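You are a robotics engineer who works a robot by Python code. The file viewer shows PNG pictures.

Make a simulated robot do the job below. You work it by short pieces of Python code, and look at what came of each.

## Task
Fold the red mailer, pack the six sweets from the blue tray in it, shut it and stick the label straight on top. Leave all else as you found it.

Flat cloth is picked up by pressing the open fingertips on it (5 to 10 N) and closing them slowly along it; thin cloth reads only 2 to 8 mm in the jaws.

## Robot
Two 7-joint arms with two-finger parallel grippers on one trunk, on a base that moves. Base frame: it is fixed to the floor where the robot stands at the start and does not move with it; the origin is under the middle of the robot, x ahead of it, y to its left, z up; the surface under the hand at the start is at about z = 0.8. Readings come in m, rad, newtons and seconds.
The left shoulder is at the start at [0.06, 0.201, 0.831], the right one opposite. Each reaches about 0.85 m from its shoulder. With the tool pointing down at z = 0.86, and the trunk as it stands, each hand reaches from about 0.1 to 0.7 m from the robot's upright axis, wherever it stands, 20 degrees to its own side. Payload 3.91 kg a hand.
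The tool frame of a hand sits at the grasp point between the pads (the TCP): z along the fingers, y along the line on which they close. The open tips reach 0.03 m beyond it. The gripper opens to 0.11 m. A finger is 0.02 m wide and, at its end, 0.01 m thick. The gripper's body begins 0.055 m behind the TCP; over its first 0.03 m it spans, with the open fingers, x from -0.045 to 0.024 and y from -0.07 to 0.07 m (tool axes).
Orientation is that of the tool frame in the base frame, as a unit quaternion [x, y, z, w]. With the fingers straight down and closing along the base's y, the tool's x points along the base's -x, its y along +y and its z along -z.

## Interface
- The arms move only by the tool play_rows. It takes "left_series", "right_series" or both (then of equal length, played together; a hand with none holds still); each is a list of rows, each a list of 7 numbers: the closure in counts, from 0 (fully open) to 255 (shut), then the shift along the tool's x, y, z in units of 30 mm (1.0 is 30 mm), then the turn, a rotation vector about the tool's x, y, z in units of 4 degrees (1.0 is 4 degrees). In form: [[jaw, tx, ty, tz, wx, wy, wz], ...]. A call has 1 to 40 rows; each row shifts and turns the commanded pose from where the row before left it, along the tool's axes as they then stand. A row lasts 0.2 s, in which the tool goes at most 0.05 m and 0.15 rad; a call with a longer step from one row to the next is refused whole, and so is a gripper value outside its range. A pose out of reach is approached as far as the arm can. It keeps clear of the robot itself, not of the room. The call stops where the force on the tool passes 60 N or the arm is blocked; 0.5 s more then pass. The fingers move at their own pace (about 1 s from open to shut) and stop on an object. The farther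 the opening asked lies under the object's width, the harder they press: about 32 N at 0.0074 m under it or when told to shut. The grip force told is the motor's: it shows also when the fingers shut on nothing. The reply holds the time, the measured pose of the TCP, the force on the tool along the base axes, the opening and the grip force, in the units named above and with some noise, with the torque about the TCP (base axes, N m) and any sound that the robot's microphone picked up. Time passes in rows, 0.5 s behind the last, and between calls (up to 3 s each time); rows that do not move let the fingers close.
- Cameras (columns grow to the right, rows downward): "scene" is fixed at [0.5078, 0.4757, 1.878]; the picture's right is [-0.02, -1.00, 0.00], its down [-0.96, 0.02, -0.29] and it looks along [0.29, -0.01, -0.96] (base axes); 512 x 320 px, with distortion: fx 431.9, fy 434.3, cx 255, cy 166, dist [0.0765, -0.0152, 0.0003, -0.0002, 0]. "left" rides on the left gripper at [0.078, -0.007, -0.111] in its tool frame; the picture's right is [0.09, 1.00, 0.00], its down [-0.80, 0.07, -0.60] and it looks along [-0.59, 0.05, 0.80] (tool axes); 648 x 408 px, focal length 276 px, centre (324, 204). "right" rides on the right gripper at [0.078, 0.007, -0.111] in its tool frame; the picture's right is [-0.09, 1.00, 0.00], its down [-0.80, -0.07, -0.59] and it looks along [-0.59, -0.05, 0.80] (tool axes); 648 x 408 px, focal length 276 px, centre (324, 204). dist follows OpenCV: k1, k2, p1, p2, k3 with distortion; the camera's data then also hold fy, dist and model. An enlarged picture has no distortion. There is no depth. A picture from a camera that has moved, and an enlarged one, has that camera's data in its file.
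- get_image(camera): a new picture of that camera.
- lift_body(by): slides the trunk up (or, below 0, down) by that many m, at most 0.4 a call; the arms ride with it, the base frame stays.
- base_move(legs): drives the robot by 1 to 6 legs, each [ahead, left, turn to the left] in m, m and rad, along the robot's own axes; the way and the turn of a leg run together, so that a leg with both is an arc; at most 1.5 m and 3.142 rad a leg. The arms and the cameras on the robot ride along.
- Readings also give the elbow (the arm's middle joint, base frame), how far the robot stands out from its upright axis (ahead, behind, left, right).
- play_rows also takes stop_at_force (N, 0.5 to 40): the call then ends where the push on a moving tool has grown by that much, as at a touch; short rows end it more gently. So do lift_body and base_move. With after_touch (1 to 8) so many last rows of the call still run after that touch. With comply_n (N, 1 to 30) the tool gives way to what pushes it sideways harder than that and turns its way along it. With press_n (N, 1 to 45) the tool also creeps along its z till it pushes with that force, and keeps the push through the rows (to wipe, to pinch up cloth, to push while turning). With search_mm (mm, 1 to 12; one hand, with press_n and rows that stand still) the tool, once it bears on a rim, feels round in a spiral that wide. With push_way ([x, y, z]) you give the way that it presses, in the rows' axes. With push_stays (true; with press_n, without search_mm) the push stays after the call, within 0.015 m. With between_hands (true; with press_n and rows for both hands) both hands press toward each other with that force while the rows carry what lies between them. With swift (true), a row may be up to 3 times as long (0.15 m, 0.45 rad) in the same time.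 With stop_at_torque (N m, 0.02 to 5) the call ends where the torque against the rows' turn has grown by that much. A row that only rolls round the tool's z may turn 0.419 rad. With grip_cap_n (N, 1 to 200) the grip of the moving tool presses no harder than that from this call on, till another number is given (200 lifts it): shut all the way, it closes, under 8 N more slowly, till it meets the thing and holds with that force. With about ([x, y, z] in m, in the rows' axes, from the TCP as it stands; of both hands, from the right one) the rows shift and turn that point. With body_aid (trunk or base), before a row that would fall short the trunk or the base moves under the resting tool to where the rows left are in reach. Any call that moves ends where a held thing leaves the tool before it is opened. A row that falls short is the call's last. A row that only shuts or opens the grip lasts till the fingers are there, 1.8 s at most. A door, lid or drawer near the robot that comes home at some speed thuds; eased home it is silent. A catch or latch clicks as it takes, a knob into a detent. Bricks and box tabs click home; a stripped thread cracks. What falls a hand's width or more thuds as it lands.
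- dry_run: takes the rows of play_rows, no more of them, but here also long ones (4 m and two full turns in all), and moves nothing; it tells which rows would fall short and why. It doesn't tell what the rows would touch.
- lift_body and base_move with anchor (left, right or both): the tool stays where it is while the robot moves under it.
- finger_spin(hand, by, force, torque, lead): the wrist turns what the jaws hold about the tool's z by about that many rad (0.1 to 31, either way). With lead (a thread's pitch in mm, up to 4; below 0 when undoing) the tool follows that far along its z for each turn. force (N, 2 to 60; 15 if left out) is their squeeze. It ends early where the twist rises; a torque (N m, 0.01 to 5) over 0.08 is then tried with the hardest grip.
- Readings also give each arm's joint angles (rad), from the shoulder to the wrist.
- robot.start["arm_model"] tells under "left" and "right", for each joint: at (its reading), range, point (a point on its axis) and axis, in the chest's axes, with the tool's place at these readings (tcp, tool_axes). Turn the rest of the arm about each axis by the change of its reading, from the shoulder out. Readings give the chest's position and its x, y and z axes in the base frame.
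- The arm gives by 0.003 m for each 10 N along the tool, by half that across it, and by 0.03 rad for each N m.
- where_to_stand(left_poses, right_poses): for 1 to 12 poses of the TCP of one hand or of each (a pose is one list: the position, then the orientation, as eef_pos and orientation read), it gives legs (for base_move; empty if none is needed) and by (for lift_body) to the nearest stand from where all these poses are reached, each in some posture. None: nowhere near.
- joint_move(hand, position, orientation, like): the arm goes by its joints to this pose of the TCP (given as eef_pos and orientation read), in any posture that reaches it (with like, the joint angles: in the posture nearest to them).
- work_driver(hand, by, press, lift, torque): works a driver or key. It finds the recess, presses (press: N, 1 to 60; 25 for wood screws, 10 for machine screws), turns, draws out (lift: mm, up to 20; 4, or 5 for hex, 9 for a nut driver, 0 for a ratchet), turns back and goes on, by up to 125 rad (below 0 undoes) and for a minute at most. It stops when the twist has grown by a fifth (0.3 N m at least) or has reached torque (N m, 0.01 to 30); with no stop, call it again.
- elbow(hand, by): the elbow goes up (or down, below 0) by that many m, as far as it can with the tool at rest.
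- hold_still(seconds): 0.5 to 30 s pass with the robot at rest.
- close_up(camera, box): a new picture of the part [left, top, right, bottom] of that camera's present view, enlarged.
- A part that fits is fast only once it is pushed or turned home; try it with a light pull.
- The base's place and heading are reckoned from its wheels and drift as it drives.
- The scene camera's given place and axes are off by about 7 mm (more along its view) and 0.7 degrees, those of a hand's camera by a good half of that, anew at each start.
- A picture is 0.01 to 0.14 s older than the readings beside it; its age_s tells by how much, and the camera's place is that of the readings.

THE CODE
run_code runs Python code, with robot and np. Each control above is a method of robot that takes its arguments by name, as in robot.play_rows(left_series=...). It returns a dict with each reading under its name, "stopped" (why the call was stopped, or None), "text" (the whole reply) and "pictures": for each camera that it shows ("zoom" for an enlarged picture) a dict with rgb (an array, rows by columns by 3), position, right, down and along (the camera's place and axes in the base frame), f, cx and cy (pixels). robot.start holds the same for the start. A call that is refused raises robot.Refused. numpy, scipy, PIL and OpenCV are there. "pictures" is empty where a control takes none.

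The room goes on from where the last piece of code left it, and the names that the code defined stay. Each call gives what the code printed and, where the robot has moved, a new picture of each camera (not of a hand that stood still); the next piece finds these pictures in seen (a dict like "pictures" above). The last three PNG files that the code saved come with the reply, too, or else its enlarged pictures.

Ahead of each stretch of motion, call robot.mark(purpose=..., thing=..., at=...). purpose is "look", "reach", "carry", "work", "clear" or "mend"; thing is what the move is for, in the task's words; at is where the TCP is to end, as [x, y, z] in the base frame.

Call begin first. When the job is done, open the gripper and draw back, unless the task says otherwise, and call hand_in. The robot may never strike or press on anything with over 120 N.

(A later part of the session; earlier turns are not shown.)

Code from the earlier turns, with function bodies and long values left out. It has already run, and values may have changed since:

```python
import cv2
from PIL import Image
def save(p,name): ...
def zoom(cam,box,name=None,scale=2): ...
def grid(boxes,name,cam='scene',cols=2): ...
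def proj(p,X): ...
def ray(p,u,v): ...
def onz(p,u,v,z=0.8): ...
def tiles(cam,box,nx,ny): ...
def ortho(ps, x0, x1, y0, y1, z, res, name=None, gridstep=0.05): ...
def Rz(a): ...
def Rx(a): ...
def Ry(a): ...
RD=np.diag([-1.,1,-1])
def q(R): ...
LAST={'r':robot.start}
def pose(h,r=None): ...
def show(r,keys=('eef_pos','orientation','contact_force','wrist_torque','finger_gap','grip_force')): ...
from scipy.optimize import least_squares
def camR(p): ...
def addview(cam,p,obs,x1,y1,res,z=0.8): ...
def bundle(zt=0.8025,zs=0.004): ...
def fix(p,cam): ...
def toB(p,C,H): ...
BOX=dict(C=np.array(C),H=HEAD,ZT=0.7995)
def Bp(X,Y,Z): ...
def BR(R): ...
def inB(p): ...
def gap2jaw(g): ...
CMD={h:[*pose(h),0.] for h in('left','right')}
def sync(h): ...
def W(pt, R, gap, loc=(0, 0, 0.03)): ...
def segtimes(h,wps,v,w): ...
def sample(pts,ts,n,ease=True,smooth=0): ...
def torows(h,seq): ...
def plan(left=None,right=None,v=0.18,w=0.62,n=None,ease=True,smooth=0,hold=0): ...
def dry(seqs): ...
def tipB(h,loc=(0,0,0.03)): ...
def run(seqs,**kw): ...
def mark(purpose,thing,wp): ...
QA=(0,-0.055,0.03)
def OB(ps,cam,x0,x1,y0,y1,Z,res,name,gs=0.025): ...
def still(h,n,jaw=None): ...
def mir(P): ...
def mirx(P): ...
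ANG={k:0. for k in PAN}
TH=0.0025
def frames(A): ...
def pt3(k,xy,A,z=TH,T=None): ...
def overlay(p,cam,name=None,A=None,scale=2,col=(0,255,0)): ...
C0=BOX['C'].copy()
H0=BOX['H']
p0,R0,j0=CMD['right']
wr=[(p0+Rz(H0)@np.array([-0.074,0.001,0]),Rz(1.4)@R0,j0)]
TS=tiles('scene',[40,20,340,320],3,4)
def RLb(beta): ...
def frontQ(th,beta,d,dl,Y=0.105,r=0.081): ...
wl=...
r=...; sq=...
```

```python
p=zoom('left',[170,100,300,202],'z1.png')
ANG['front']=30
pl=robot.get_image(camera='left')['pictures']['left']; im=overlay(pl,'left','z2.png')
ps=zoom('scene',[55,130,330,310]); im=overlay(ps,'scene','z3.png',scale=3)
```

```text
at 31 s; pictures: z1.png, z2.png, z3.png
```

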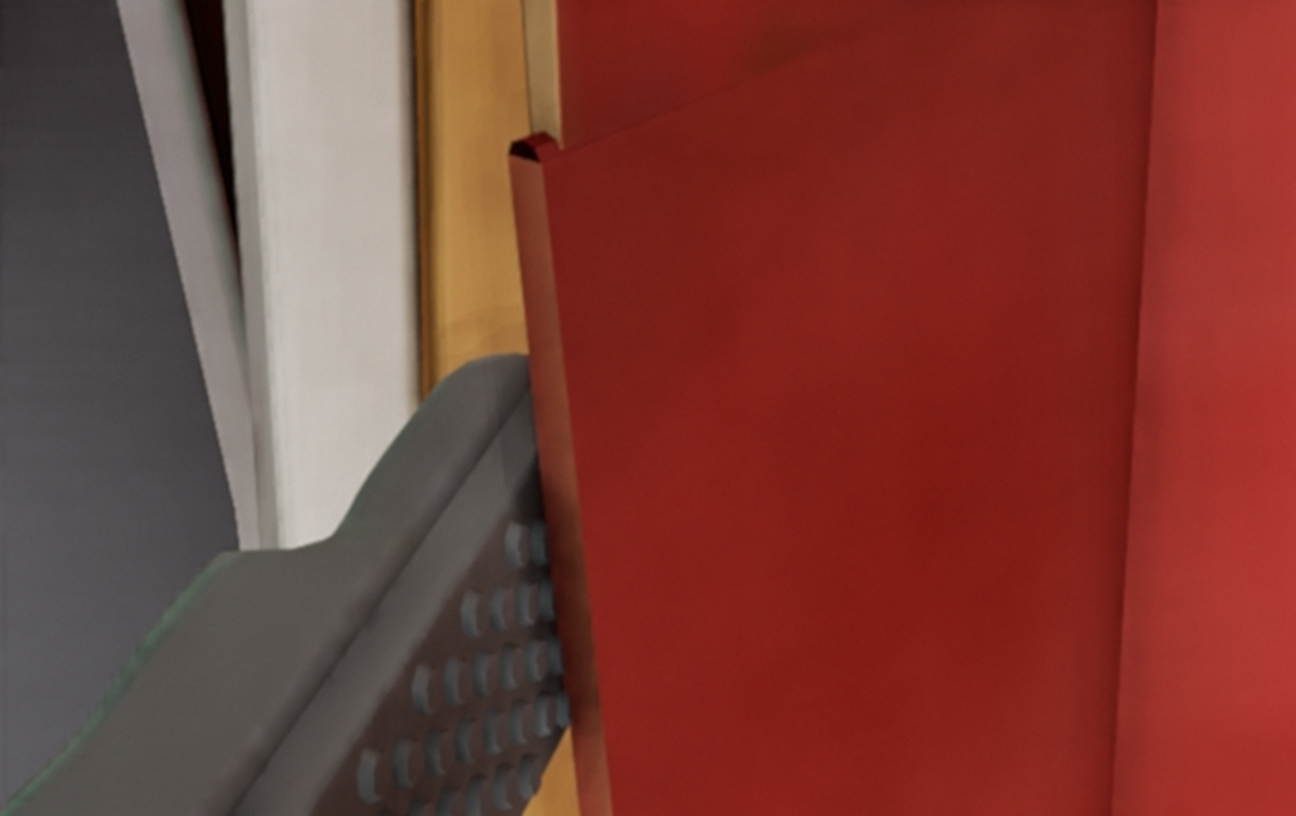

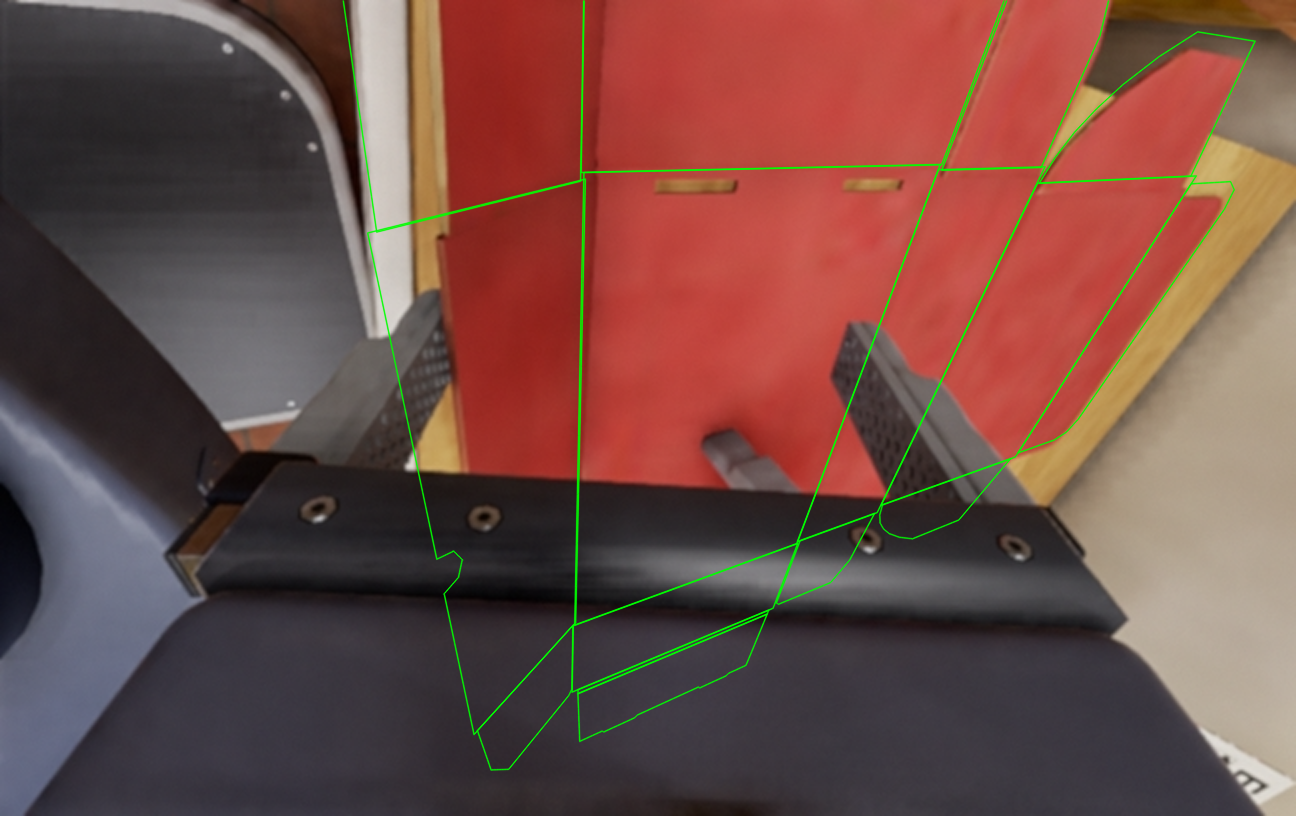

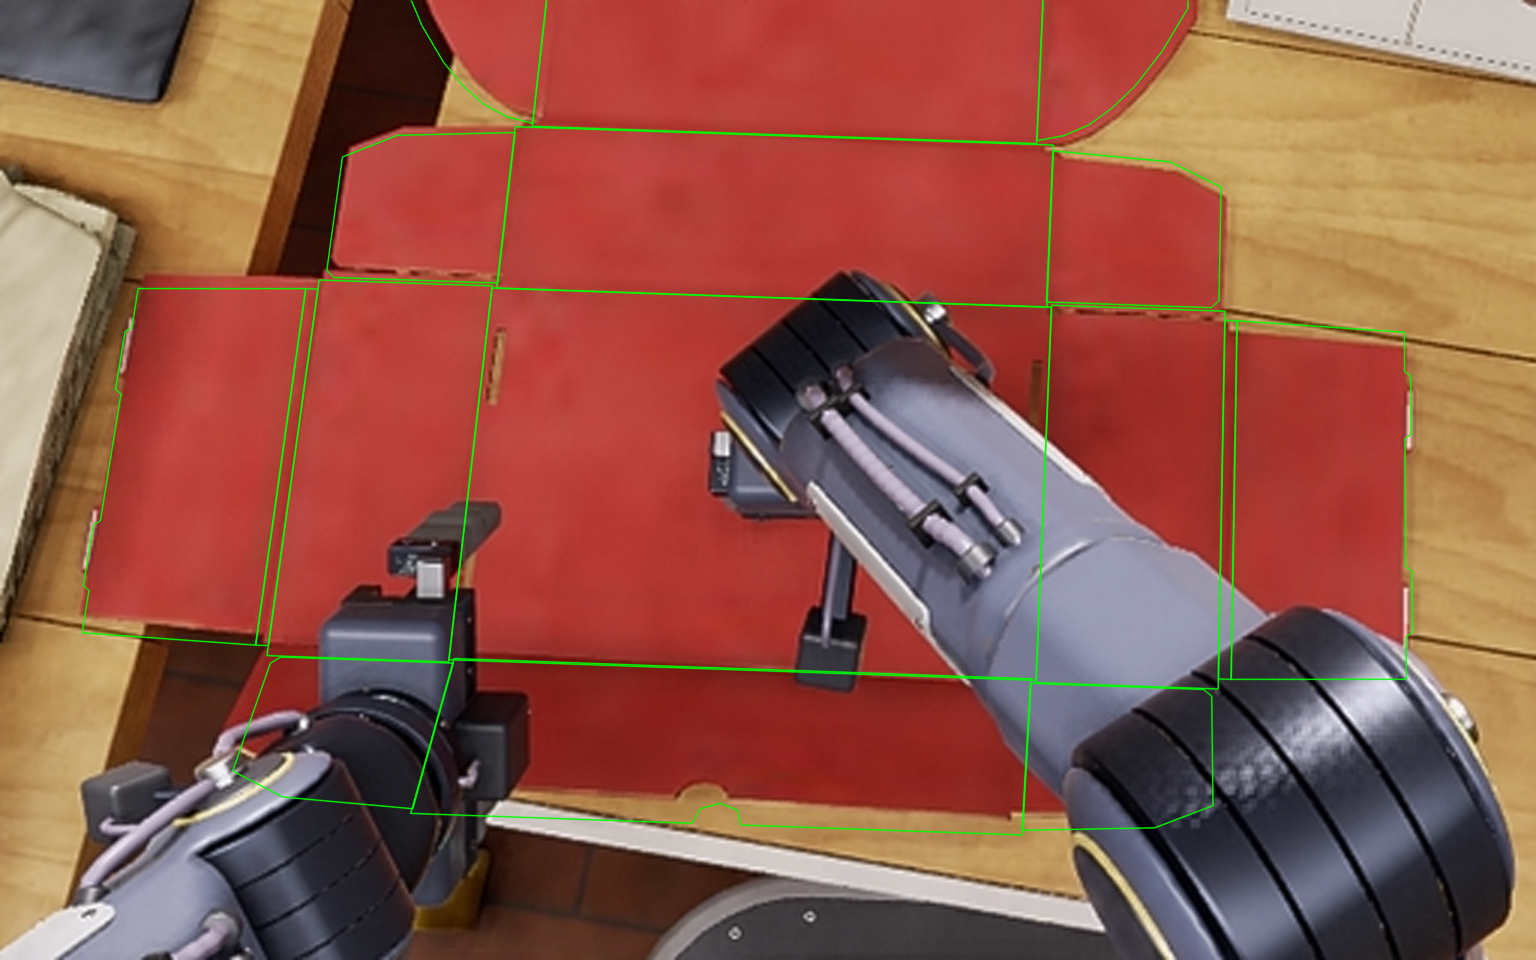

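```python
mark('work','red mailer',W((-0.054,0.105,0.05),RLb(26),0.11,QA))
sync('right'); r=run(still('right',2),press_n=25,push_stays=True)
def FQ(x,z,b=26): return W((x,0.105,z),RLb(b),0.11,QA)
wl=[FQ(-0.129,0.045),FQ(-0.118,0.051),FQ(-0.104,0.056),FQ(-0.088,0.059),FQ(-0.072,0.058),FQ(-0.060,0.054),FQ(-0.052,0.049)]
r=run({'left':wl+[wl[-1]]*3}); print(tipB('left',QA))
pA=robot.get_image(camera='left')['pictures']['left']; save(pA,'z1.png')
```

```text
t 31.3 stopped: None
  left eef_pos=[0.6243, 0.7363, 0.8892] orientation=[0.706, 0.672, 0.154, 0.162] contact_force=[-3.7, 1.6, -1.5] wrist_torque=[0.04, 0.09, -0.09] finger_gap=0.1094 grip_force=2.2
  right eef_pos=[0.7081, 0.5645, 0.8326] orientation=[0.016, 1.0, 0.0, 0.003] contact_force=[2.4, -3.0, 23.3] wrist_torque=[-0.15, 0.03, -0.24] finger_gap=0.1098 grip_force=0.1
  | left_mean force: [-4.28, 0.52, -1.75]
  | right_mean force: [2.97, -1.79, 21.27]
  | right joints allow a turn about the tool's z of: [3.316, -4.363]
   right tipB [-0.0079 -0.0623  0.0021] meas-cmd mm [0. 0. 0.] deg [0. 0. 0.] F_B [ 2.6 -2.9 23.3] q [-0.764, 0.791, -0.216, 1.798, -0.197, 0.771, 0.724]
t 33.4 stopped: None
  left eef_pos=[0.7078, 0.7296, 0.9006] orientation=[0.705, 0.673, 0.15, 0.163] contact_force=[-3.4, -2.0, 1.3] wrist_torque=[-0.12, 0.24, 0.07] finger_gap=0.1093 grip_force=1.4
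  right eef_pos=[0.7081, 0.5645, 0.8326] orientation=[0.016, 1.0, 0.0, 0.002] contact_force=[2.1, 0.1, 25.5] wrist_torque=[-0.17, 0.0, -0.23] finger_gap=0.1098 grip_force=0.1
  | left_mean force: [-3.17, -1.94, 1.98]
  | right_mean force: [2.33, -0.38, 25.38]
  | left joints allow a turn about the tool's z of: [2.443, -3.665]
   left tipB [-0.0046  0.1024  0.073 ] meas-cmd mm [-2.  -2.4  0. ] deg [-0.4  0.4  0.4] F_B [-3.3 -2.2  1.3] q [-0.028, 0.133, 0.187, 2.325, -1.018, 0.504, -0.564]
[-0.0542  0.1019  0.0493]
at 33 s; pictures: scene, left, z1.png
```

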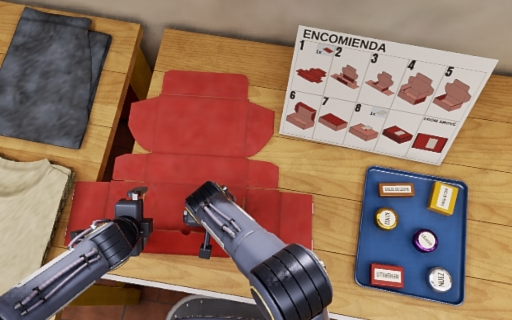

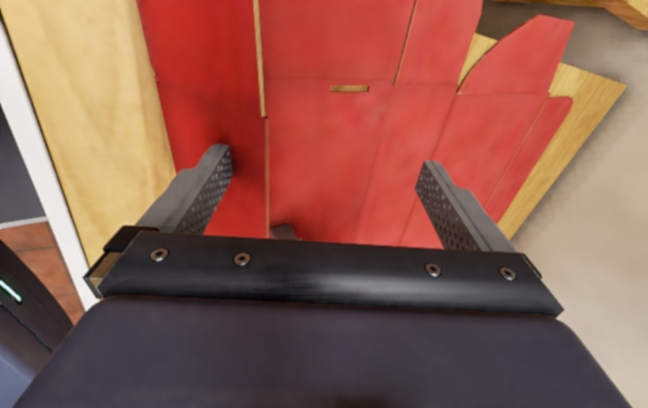

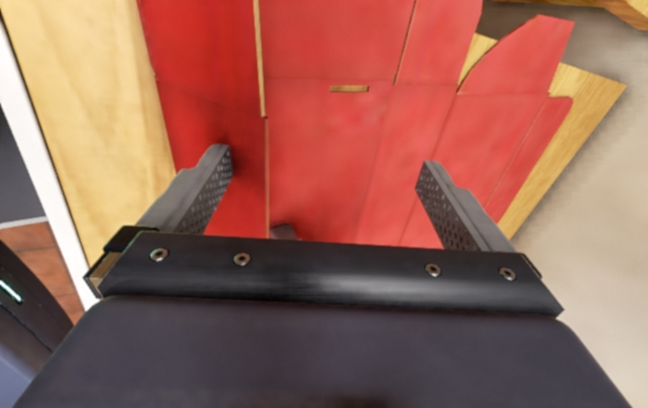

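```python
wl=[FQ(-0.062,0.055),FQ(-0.078,0.059),FQ(-0.094,0.059),FQ(-0.104,0.057)]
mark('clear','red mailer',wl[-1])
r=run({'left':wl+[wl[-1]]*2}); print(tipB('left',QA))
pl=robot.get_image(camera='left')['pictures']['left']; ps=zoom('scene',[55,130,330,310])
def up(p,name,s=2): Image.fromarray(cv2.resize(p['rgb'],None,fx=s,fy=s,interpolation=cv2.INTER_CUBIC)).save(name)
up(pl,'z1.png'); up(ps,'z2.png',3)
```

```text
t 34.7 stopped: None
  left eef_pos=[0.6576, 0.7338, 0.9078] orientation=[0.706, 0.671, 0.154, 0.164] contact_force=[-1.4, -0.7, -0.3] wrist_torque=[-0.02, 0.03, -0.01] finger_gap=0.1088 grip_force=0.3
  right eef_pos=[0.7081, 0.5645, 0.8325] orientation=[0.016, 1.0, 0.0, 0.002] contact_force=[1.9, -0.8, 25.7] wrist_torque=[-0.16, 0.01, -0.18] finger_gap=0.1098 grip_force=0.0
  | left_mean force: [-0.86, -0.16, -0.34]
  | right_mean force: [2.27, -0.86, 25.19]
  | left joints allow a turn about the tool's z of: [2.443, -3.491]
   left tipB [-0.0547  0.1039  0.0803] meas-cmd mm [-0.2 -1.1 -0.8] deg [-0.2 -0.   0.2] F_B [-1.4 -0.8 -0.3] q [-0.054, -0.035, 0.216, 2.468, -0.953, 0.525, -0.572]
[-0.1042  0.1036  0.0562]
at 35 s; pictures: scene, left, z1.png, z2.png
```

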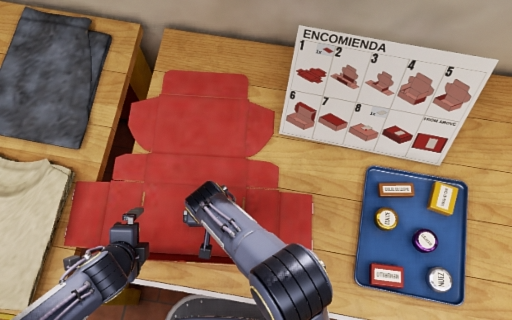

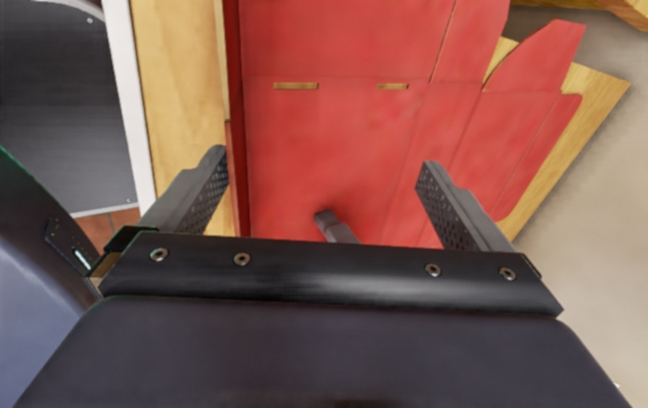

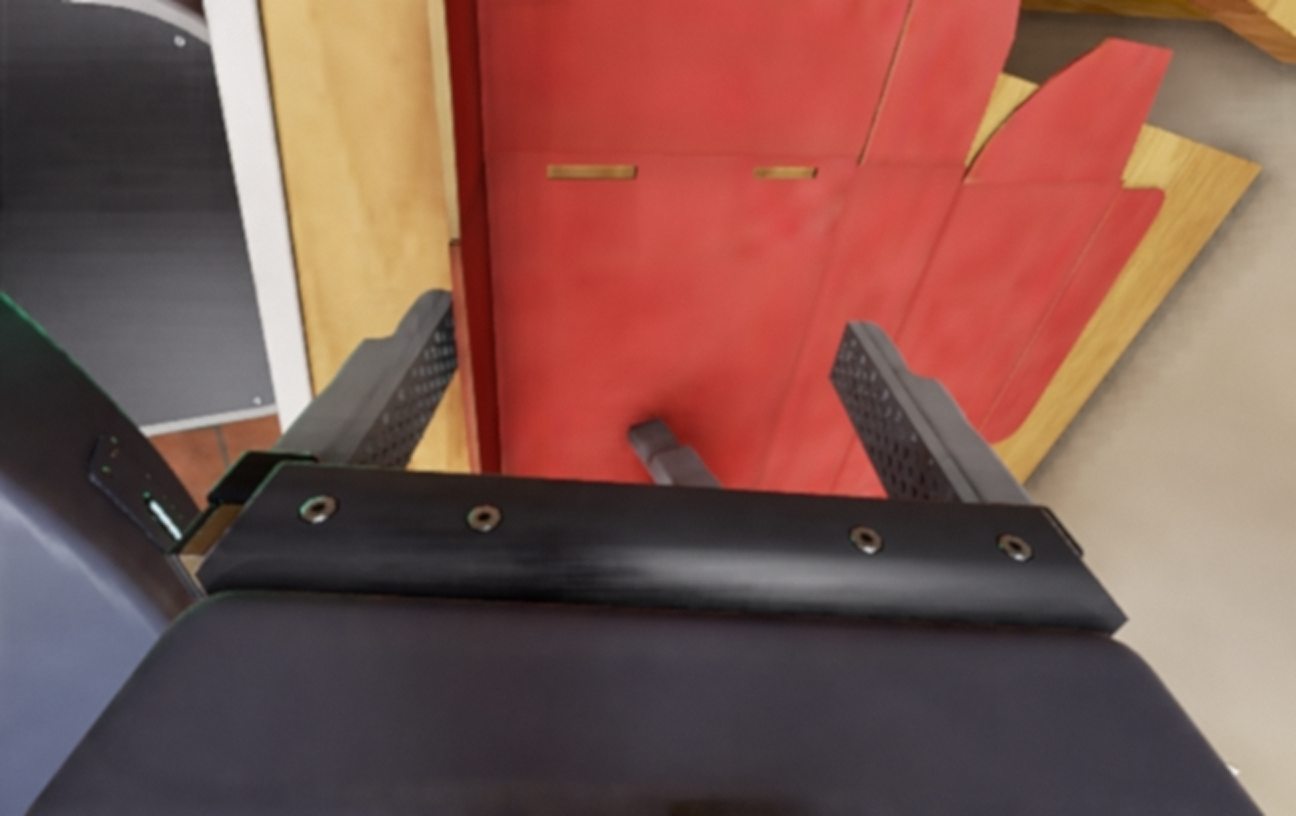

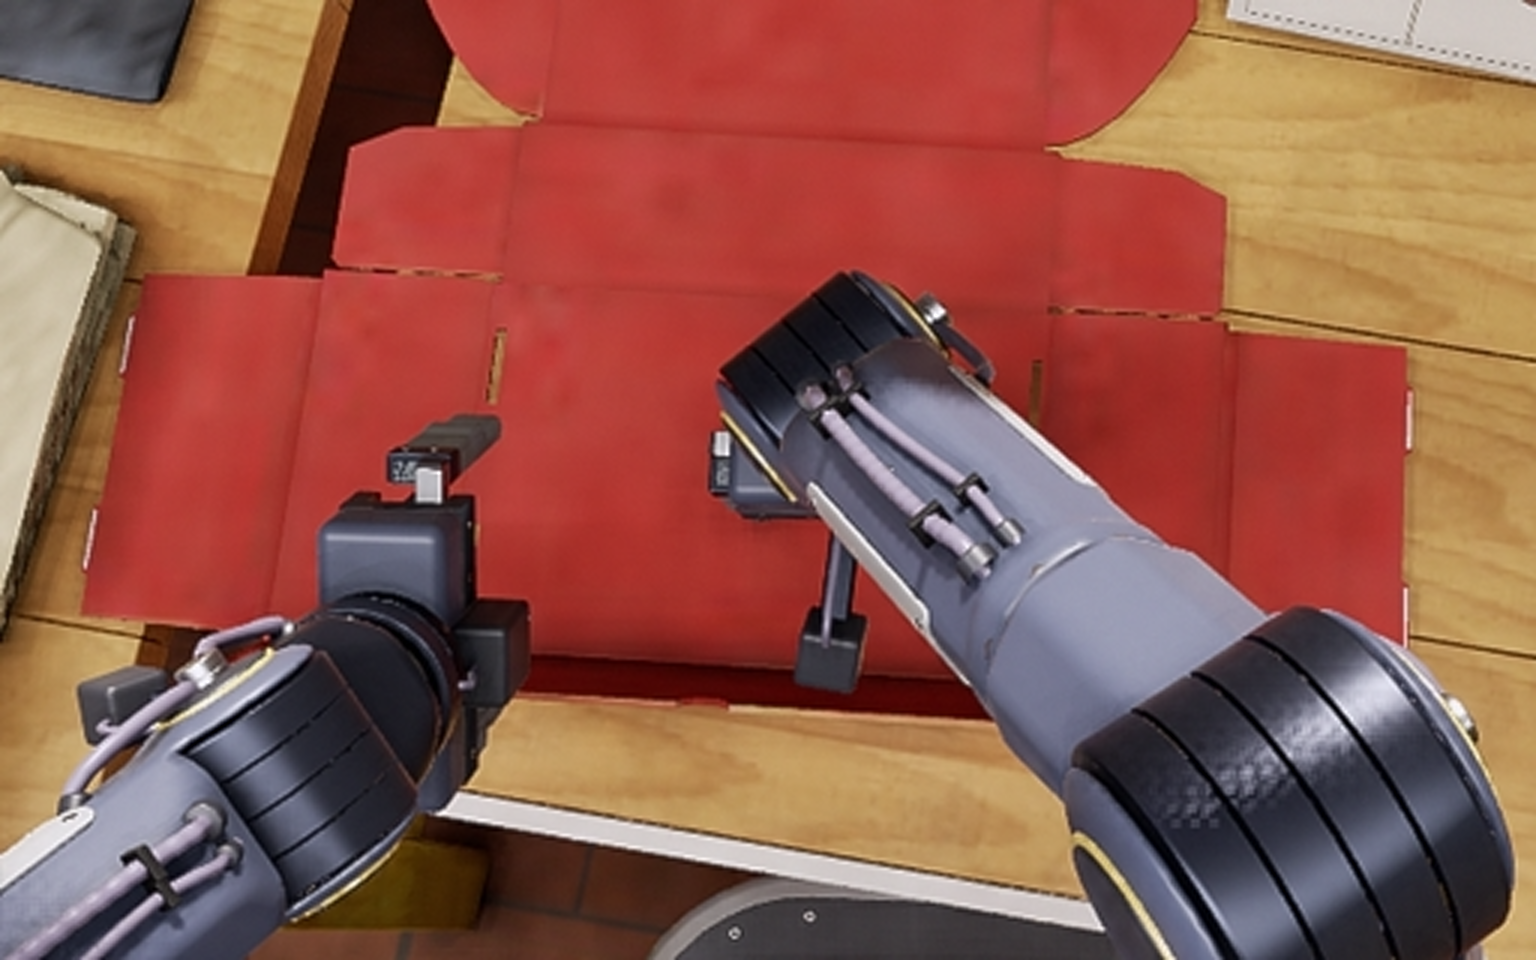

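```python
sync('right')
BOX['C']=BOX['C']+Rz(BOX['H'])[:2,:2]@np.array([0.001,-0.0015]); BOX['H']-=1.0
wl=[W((-0.125,0.095,0.052),RLb(24),0.11,QA),W((-0.136,0.085,0.047),RLb(22),0.11,QA)]
wr=[W((-0.004,-0.061,0.012),RD,0.11),W((0.03,-0.06,0.012),RD,0.11),W((0.033,-0.06,0.004),RD,0.11)]
mark('reach','red mailer',wr[-1])
r=run(plan(left=wl,right=wr,n=5,ease=False))
mark('work','red mailer',wr[-1])
r=run(still('right',3),press_n=22,push_stays=True)
def fit(obs,free,pose_free=True,verbose=True):
    # obs: (picture, cam, panel, (x,y), (u,v), scale[, z])
    def res(x):
        A=dict(ANG); A.update({k:x[3+i] for i,k in enumerate(free)}); T=frames(A); out=[]
        Cc=BOX['C']+x[:2]/1000; Hh=BOX['H']+x[2]
        for o in obs:
            pc=toB(fix(o[0],o[1]),Cc,Hh); P=pt3(o[2],o[3],A,o[6] if len(o)>6 else TH,T)+[0,0,BOX['ZT']]
            uv=(np.array(o[4])+0.5)/o[5]-0.5
            out+=list((proj(pc,P)-uv)/pc['f']*((P-pc['position'])@pc['along'])*1000)
        return np.r_[out,x[:3]*(0.01 if pose_free else 100),(x[3:]-np.array([ANG[k] for k in free]))*0.005]
    s=least_squares(res,np.r_[0,0,0,[ANG[k] for k in free]]); x=s.x
    BOX['C']=BOX['C']+x[:2]/1000; BOX['H']+=x[2]; ANG.update({k:x[3+i] for i,k in enumerate(free)})
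    if verbose: print('shift mm',np.round(x[:2],1),'dH',round(x[2],2),{k:round(ANG[k],1) for k in free},'res mm',np.round(s.fun[:2*len(obs)],1)); print(BOX)
pl=robot.get_image(camera='left')['pictures']['left']; ps=zoom('scene',[55,130,330,310])
ANG['front']=60
im=overlay(pl,'left','z1.png'); im=overlay(ps,'scene','z2.png',scale=3)
```

```text
t 36.2 stopped: None
  left eef_pos=[0.6299, 0.7165, 0.8962] orientation=[0.716, 0.671, 0.133, 0.14] contact_force=[0.3, -0.7, -0.3] wrist_torque=[-0.02, -0.02, 0.03] finger_gap=0.1087 grip_force=0.0
  right eef_pos=[0.7439, 0.5616, 0.832] orientation=[0.034, 0.999, -0.001, -0.003] contact_force=[-5.6, 0.5, 18.9] wrist_torque=[-0.08, 0.12, 0.0] finger_gap=0.1101 grip_force=0.0
  | left joints allow a turn about the tool's z of: [2.443, -3.491]
  | right joints allow a turn about the tool's z of: [3.142, -4.363]
   left tipB [-0.0857  0.0851  0.0679] meas-cmd mm [-0.9  0.   0.3] deg [ 0.1 -0.3  0.5] F_B [ 0.4 -0.7 -0.3] q [-0.105, -0.01, 0.271, 2.512, -0.915, 0.576, -0.504]
   right tipB [ 0.0277 -0.0613  0.0015] meas-cmd mm [-5.2 -0.9 -2.5] deg [-0.1  0.3  0.3] F_B [-5.6  0.1 18.9] q [-0.705, 0.846, -0.216, 1.665, -0.18, 0.84, 0.689]
t 36.9 stopped: None
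  left eef_pos=[0.6297, 0.7161, 0.896] orientation=[0.716, 0.671, 0.133, 0.14] contact_force=[-0.4, -0.1, 0.5] wrist_torque=[-0.01, 0.02, -0.01] finger_gap=0.1087 grip_force=0.0
  right eef_pos=[0.7439, 0.5616, 0.832] orientation=[0.034, 0.999, -0.001, -0.003] contact_force=[-8.1, 0.4, 21.6] wrist_torque=[-0.04, 0.14, -0.01] finger_gap=0.1101 grip_force=0.0
  | left_mean force: [-0.34, 0.2, 0.18]
  | right_mean force: [-7.21, -0.23, 21.46]
  | right joints allow a turn about the tool's z of: [3.142, -4.363]
   right tipB [ 0.0277 -0.0613  0.0015] meas-cmd mm [0. 0. 0.] deg [0. 0. 0.] F_B [-8.1 -0.2 21.6] q [-0.705, 0.846, -0.216, 1.663, -0.18, 0.84, 0.689]
at 37 s; pictures: scene, right, left, z1.png, z2.png
```

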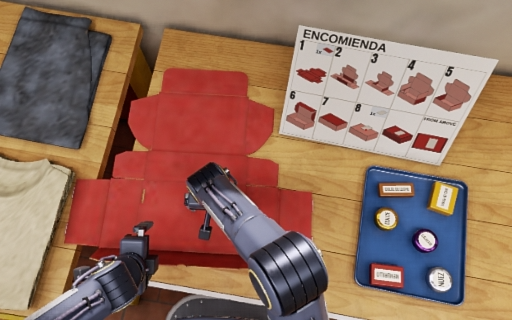

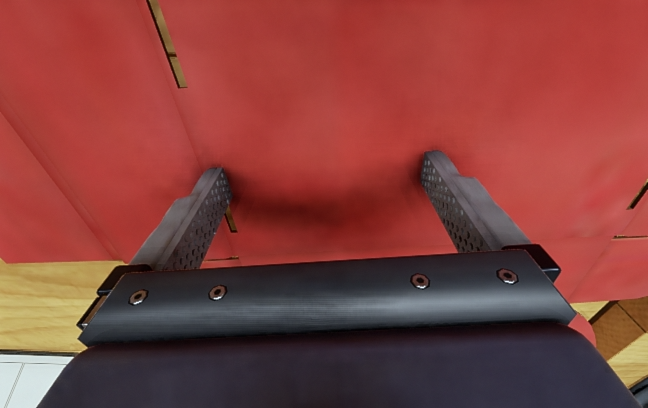

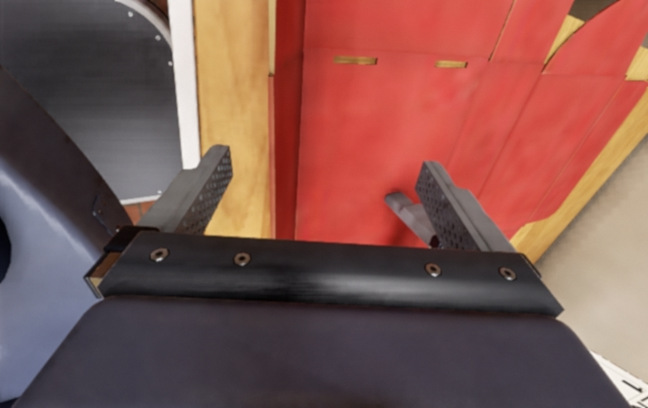

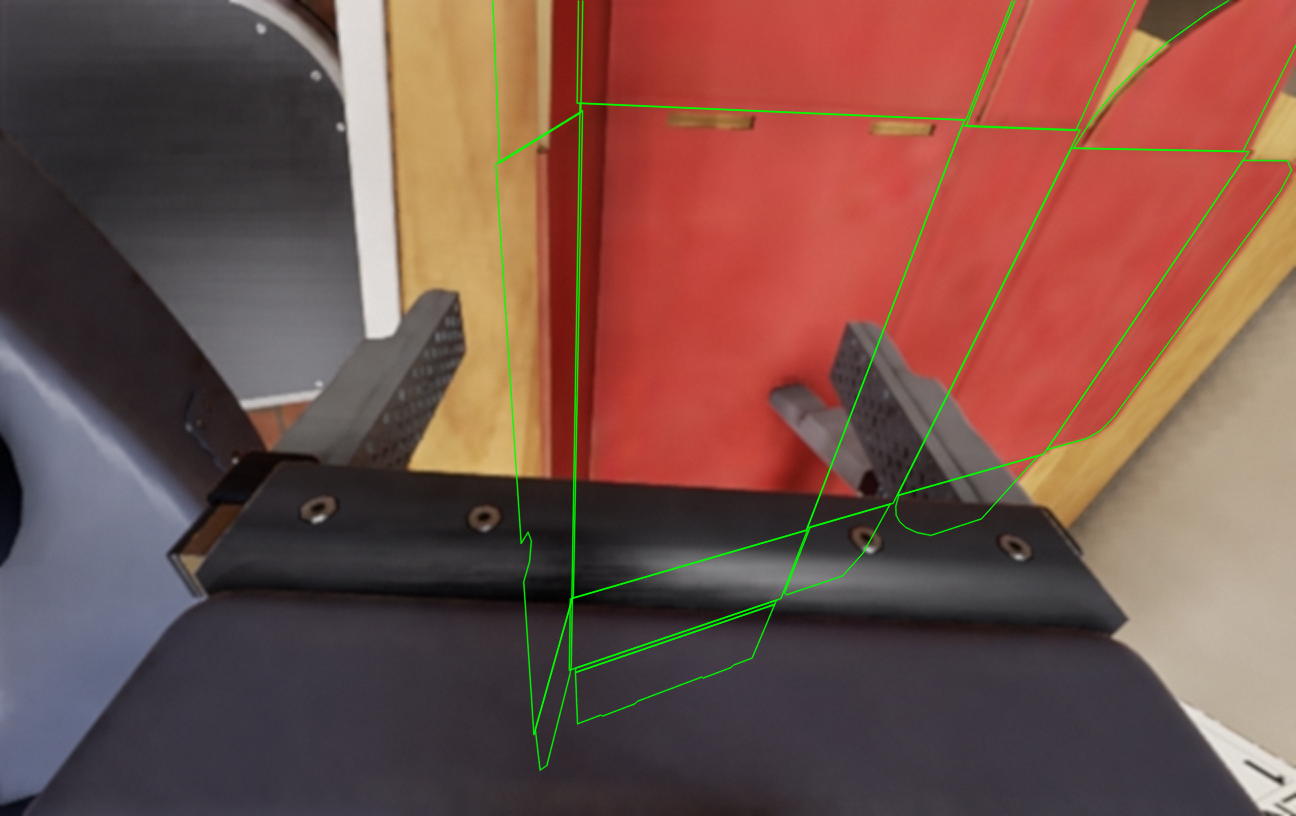

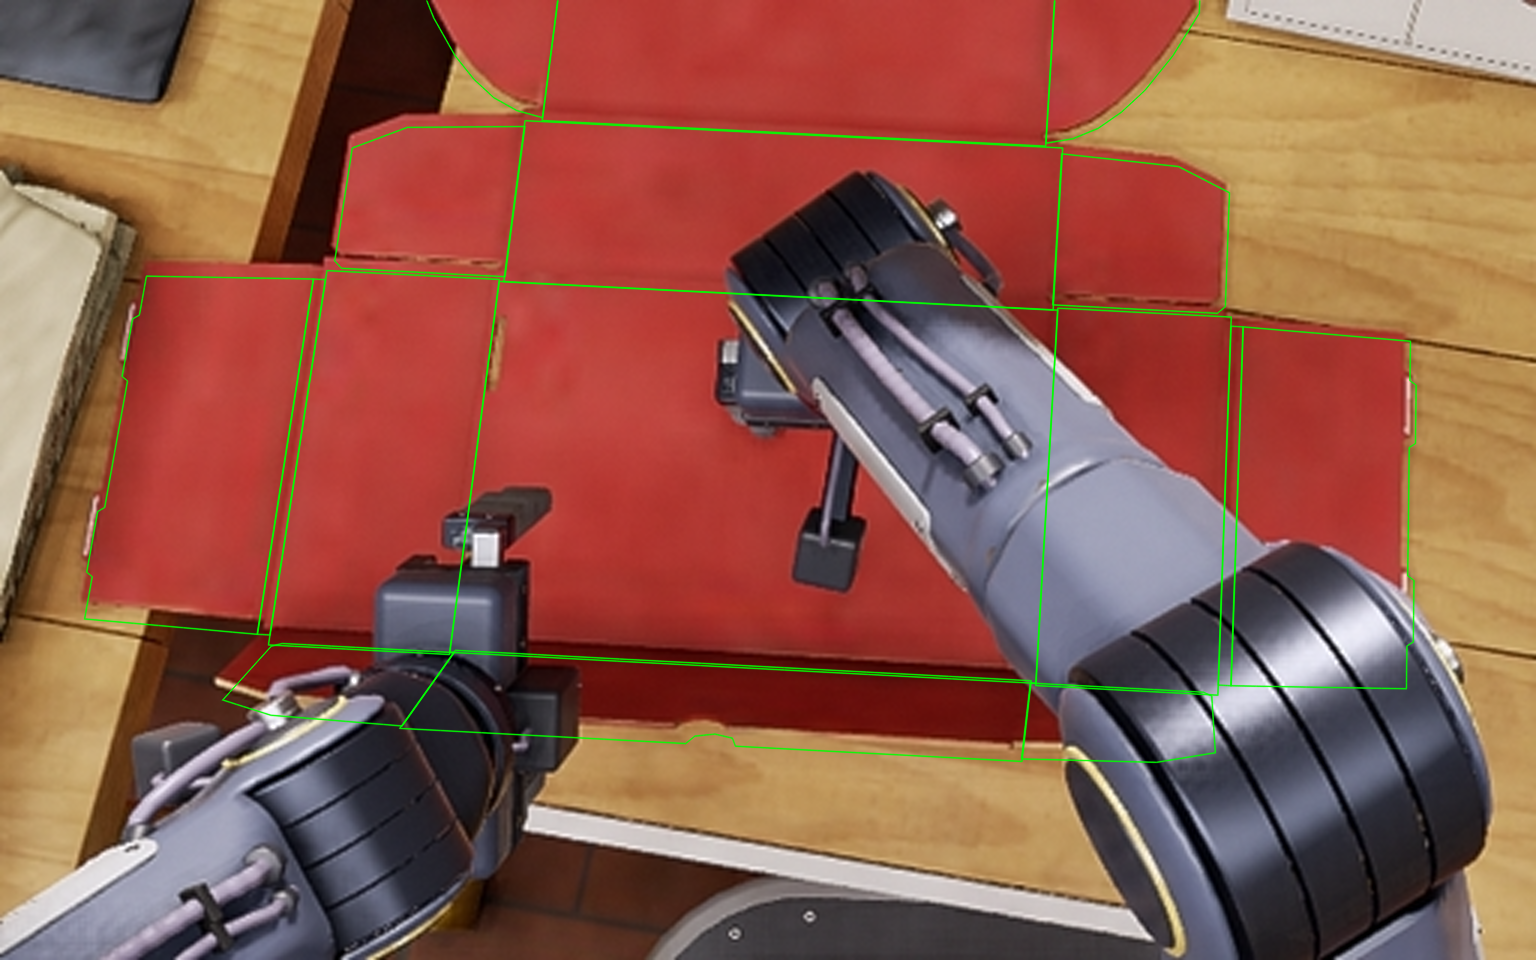

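```python
fit([(pl,'left','floor',(-0.0462,0.1275),(711,122),2),(pl,'left','floor',(0.0462,0.1275),(902,128),2),(pl,'left','front',(-0.1683,0.1313),(543,151),2,0.00125),
(ps,'scene','iL',(0.0812,0.3016),(148,263),3),(ps,'scene','iL',(-0.0812,0.3016),(86,604),3),(ps,'scene','eBL',(0.1505,0.2132),(350,135),3),(ps,'scene','eBR',(0.1505,-0.2132),(1229,182),3),(ps,'scene','iR',(0.0812,-0.3016),(1407,333),3),(ps,'scene','front',(-0.1683,-0.1313),(1013,746),3),(ps,'scene','eFL',(-0.1505,0.2132),(216,682),3,0.00125)],['front'])
def sync(h):
    p,R=pose(h); F=np.array(LAST['r'][h+'_contact_force'],float); Ft=R.T@F
    if np.linalg.norm(F)>2: p=p-R@(Ft*np.array([0.00015,0.00015,0.0003]))
    CMD[h][0]=p; CMD[h][1]=R
sync('right'); print('right tips',tipB('right'))
def arcF(th,rho=0.06,Y=0.085,b=22):
    t=np.radians(th); n=np.array([-np.sin(t),-np.cos(t)])  # outer normal
    Q=np.array([-0.0875,0.002])+rho*np.array([-np.cos(t),np.sin(t)])+0.002*n
    return W((Q[0],Y,Q[1]),RLb(b),0.11,QA)
wl=[arcF(t) for t in (58,76,94,112,128,143,156,165,170)]
sq={'left':wl+[wl[-1]]*3}; dry(sq)
mark('work','red mailer',wl[-1]); r=run(sq); print(tipB('left',QA))
```

```text
shift mm [5.7 1.4] dH -0.34 {'front': np.float64(62.1)} res mm [-1.4 -0.5 -0.7  0.2 -2.   0.1 -1.1 -1.1 -1.8 -0.9  0.9 -0.4 -0.8  0.8
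  0.1 -0.1  1.4 -1.6  1.3 -0.6]
{'C': array([0.72624172, 0.62614392]), 'H': np.float64(-4.525593029883818), 'ZT': 0.8005}
right tips [ 0.0225 -0.063   0.0015]
dry(12 rows): every row is in reach
t 39.6 stopped: None
  left eef_pos=[0.7432, 0.7071, 0.8703] orientation=[0.723, 0.667, 0.123, 0.132] contact_force=[1.4, 1.3, 20.2] wrist_torque=[0.11, 0.8, -0.06] finger_gap=0.1086 grip_force=0.1
  right eef_pos=[0.7447, 0.5632, 0.8327] orientation=[0.036, 0.999, 0.0, -0.001] contact_force=[-7.1, 0.9, 21.3] wrist_torque=[-0.1, 0.14, -0.07] finger_gap=0.1101 grip_force=0.0
  | left_mean force: [1.02, 4.81, 31.07]
  | right_mean force: [-4.52, -0.87, 24.17]
  | left joints allow a turn about the tool's z of: [2.618, -5.585]
   left tipB [0.0212 0.0821 0.0418] meas-cmd mm [-0.7 -2.9  7. ] deg [ 0.2  1.2 -0.1] F_B [ 1.3  1.4 20.2] q [-0.056, 0.344, 0.169, 2.178, -1.005, 0.539, -0.59]
[-0.0303  0.0822  0.0222]
at 40 s; pictures: scene, left
```

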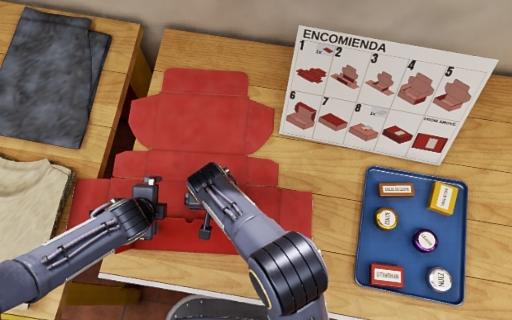

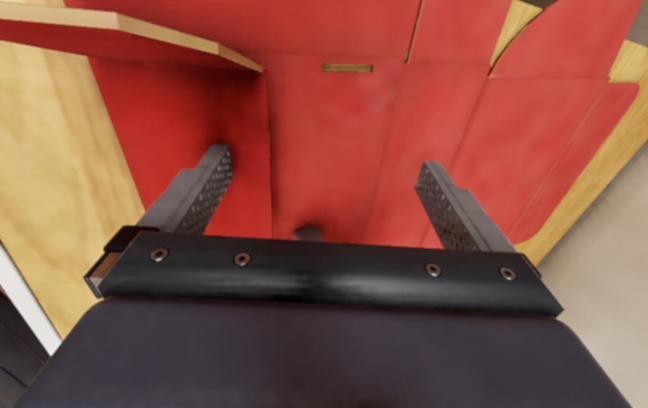

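```python
print(r['text'])
pl=robot.get_image(camera='left')['pictures']['left']; ps=zoom('scene',[55,130,330,310]); pr=robot.get_image(camera='right')['pictures']['right']
ANG['front']=162; ANG['eFL']=-90; ANG['eFR']=-90
im=overlay(pl,'left','z1.png'); im=overlay(ps,'scene','z2.png',scale=3); im=overlay(pr,'right','z3.png')
```

```text
t: 39.6
left_eef_pos: [0.7432, 0.7071, 0.8703]
left_orientation: [0.723, 0.667, 0.123, 0.132]
left_contact_force: [1.4, 1.3, 20.2]
left_mean force: [1.02, 4.81, 31.07]
left_wrist_torque: [0.11, 0.8, -0.06]
left_finger_gap: 0.1086
left_grip_force: 0.1
left_joint angles: [-0.056, 0.344, 0.169, 2.178, -1.005, 0.539, -0.59]
left_elbow: [0.5047, 0.8581, 1.2827]
right_eef_pos: [0.7447, 0.5632, 0.8327]
right_orientation: [0.036, 0.999, 0.0, -0.001]
right_contact_force: [-7.1, 0.9, 21.3]
right_mean force: [-4.52, -0.87, 24.17]
right_still pressing with: 22
right_wrist_torque: [-0.1, 0.14, -0.07]
right_finger_gap: 0.1101
right_grip_force: 0.0
right_joint angles: [-0.705, 0.848, -0.216, 1.662, -0.18, 0.841, 0.689]
right_elbow: [0.5587, 0.426, 1.2483]
left joints allow a turn about the tool's z of: [2.618, -5.585]
trunk travel left (down, up): [-0.425, 0.165]
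robot x, y, heading: [0.312, 0.562, -0.064]
stands out: [0.492, 0.287, 0.374, 0.298]
chest position: [0.3119, 0.5658, 0.9813]
chest axes: [[0.9983, -0.059, 0.0005], [0.059, 0.9983, -0.0004], [-0.0005, 0.0004, 1.0]]
at 40 s; pictures: z1.png, z2.png, z3.png
```

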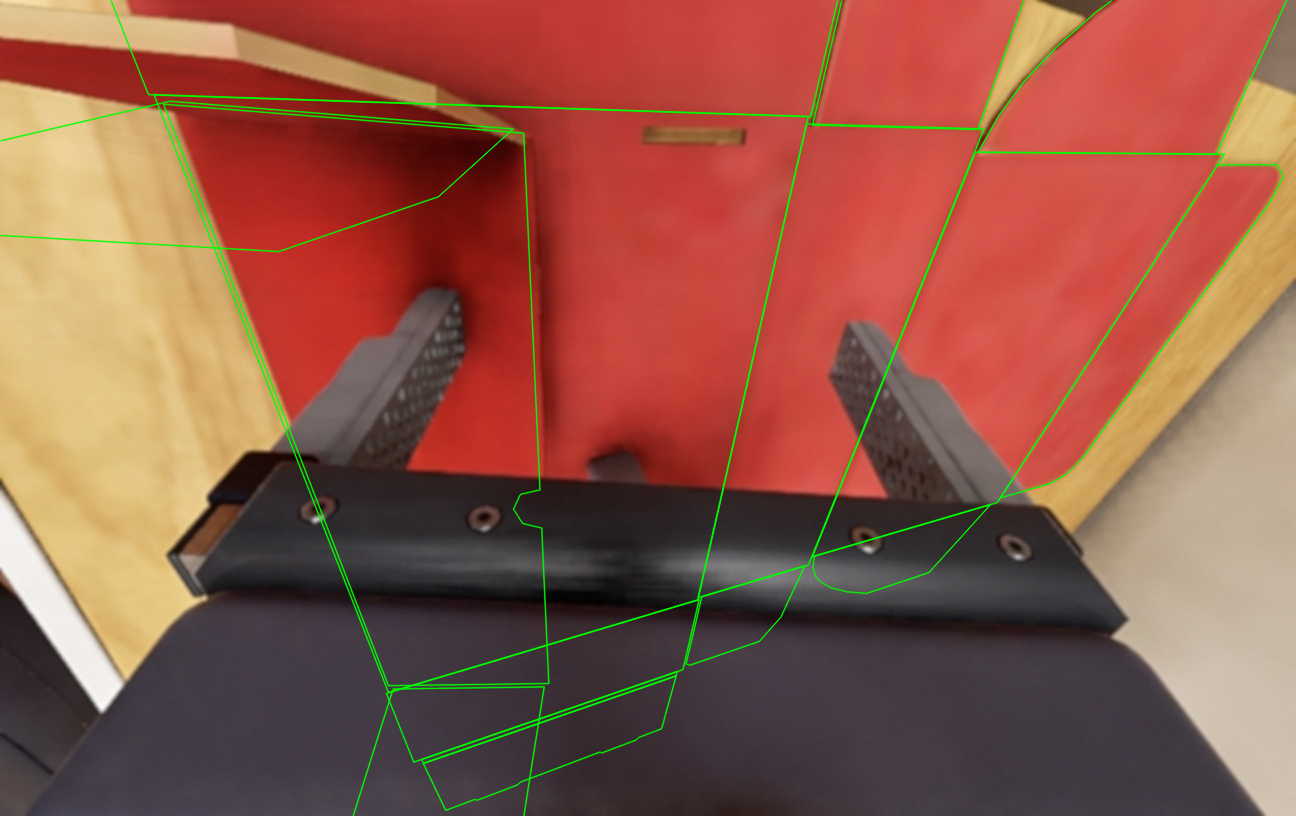

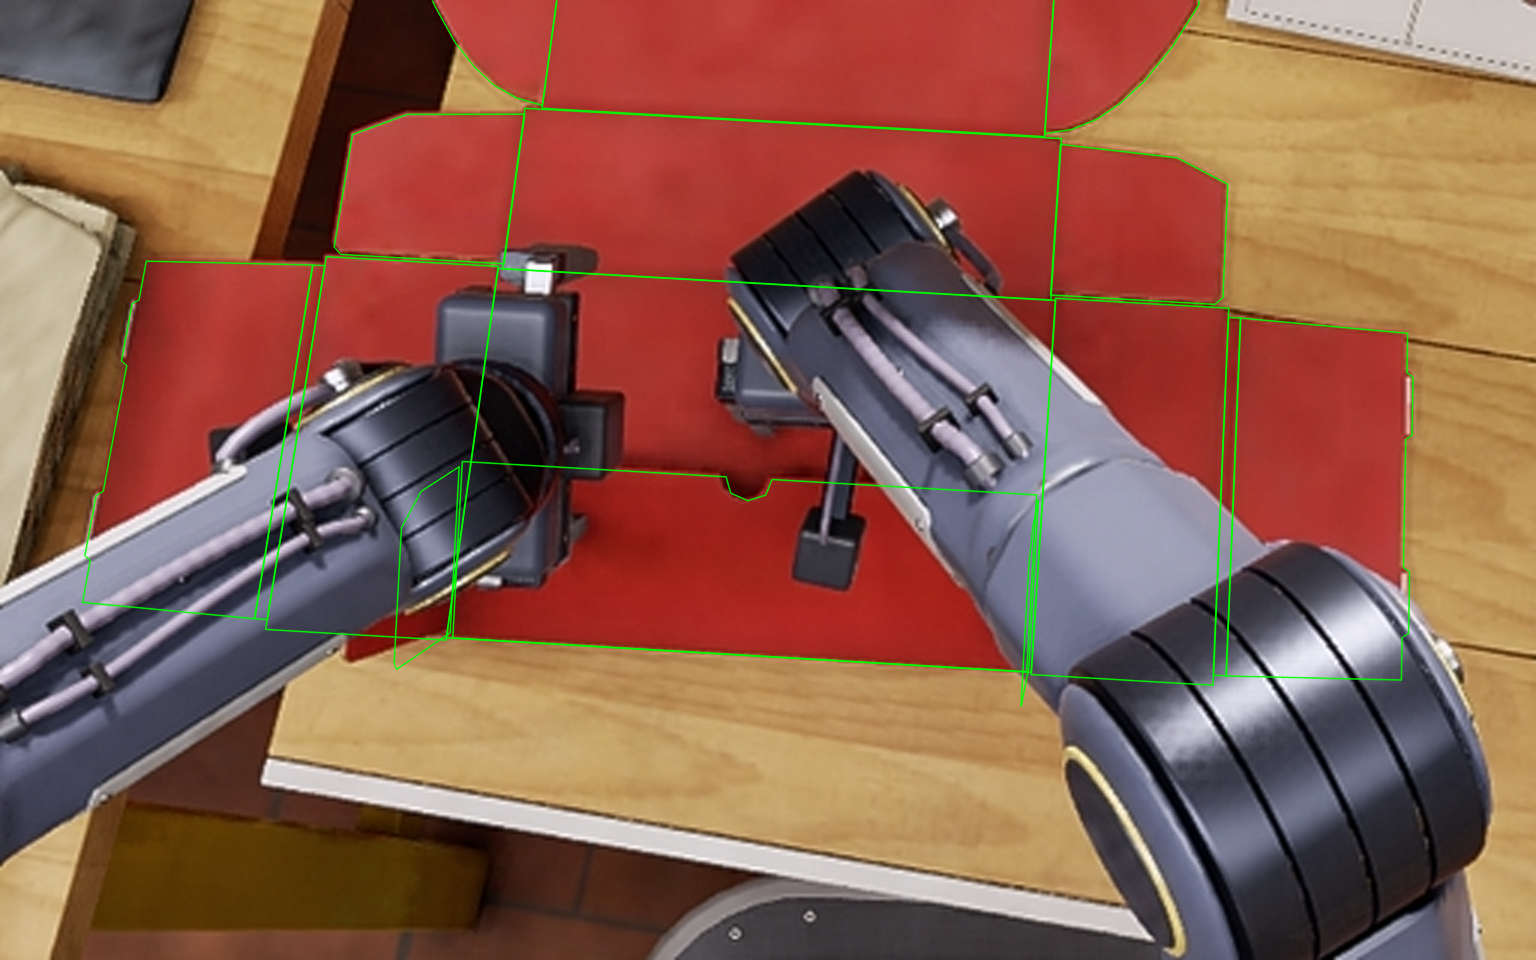

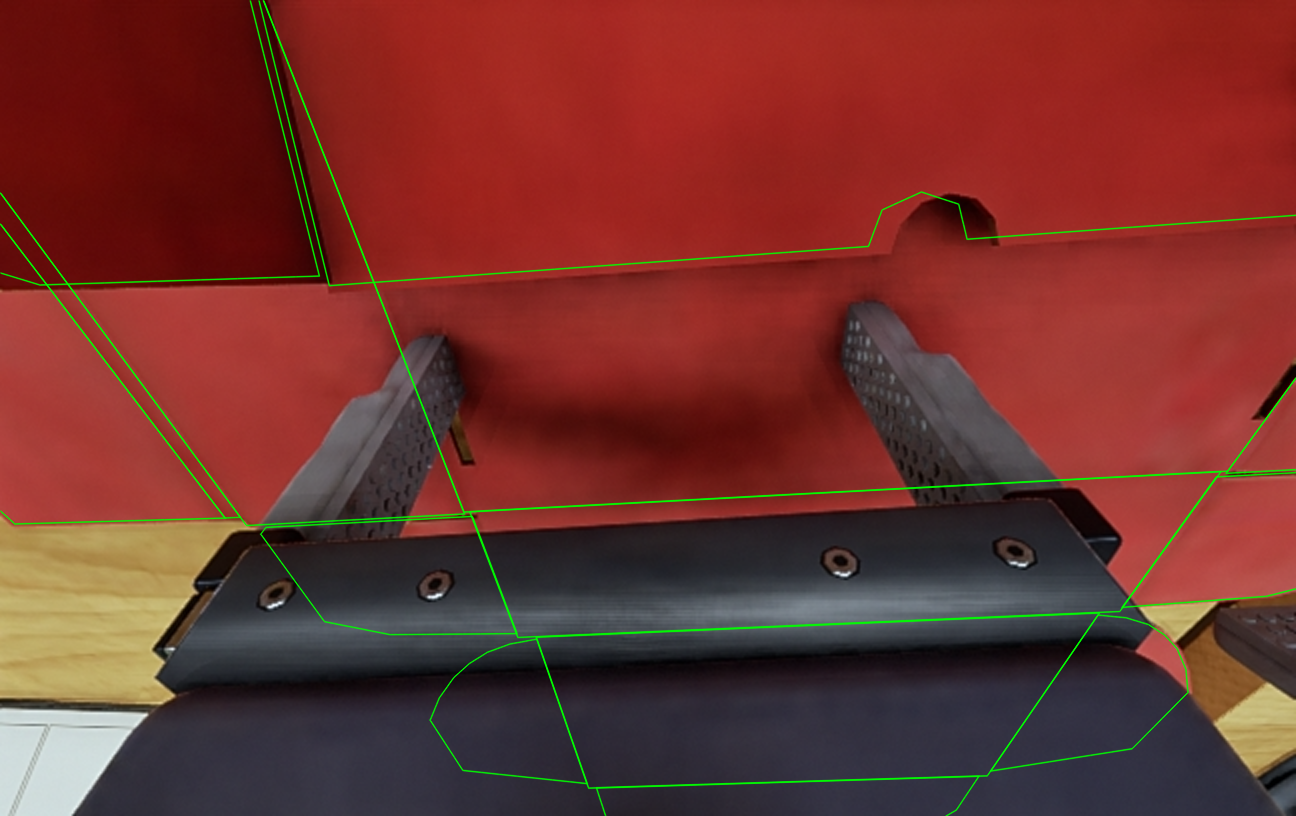

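```python
wl=[arcF(t) for t in (155,140,122,104,86,70,60)]
mark('clear','red mailer',wl[-1]); r=run({'left':wl+[wl[-1]]*1}); print(tipB('left',QA))
def look(names=('left','scene','right'),box=[55,130,330,310],ov=True):
    global pl,ps,pr
    for i,c in enumerate(names):
        if c=='scene': ps=zoom('scene',box); p=ps; s=3
        else:
            p=robot.get_image(camera=c)['pictures'][c]; s=2
            if c=='left': pl=p
            else: pr=p
        if ov: overlay(p,c,'z%d.png'%(i+1),scale=s)
        else: up(p,'z%d.png'%(i+1),s)
ANG['front']=85; ANG['eFL']=-20; ANG['eFR']=-20
look()
```

```text
t 42.4 stopped: None
  left eef_pos=[0.6549, 0.7146, 0.8998] orientation=[0.72, 0.668, 0.129, 0.139] contact_force=[0.1, -0.3, -0.8] wrist_torque=[-0.02, 0.03, 0.04] finger_gap=0.1103 grip_force=0.0
  right eef_pos=[0.7448, 0.5632, 0.8327] orientation=[0.036, 0.999, 0.0, -0.002] contact_force=[-7.2, -0.9, 22.0] wrist_torque=[-0.12, 0.13, -0.07] finger_gap=0.1101 grip_force=0.0
  | left joints allow a turn about the tool's z of: [2.443, -3.491]
   left tipB [-0.0669  0.0826  0.0715] meas-cmd mm [ 1.2 -2.5 -2.1] deg [0.  0.1 0.2] F_B [ 0.1 -0.3 -0.8] q [-0.087, 0.038, 0.248, 2.431, -0.888, 0.581, -0.586]
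[-0.118   0.0824  0.051 ]
at 42 s; pictures: scene, left, z1.png, z2.png, z3.png
```

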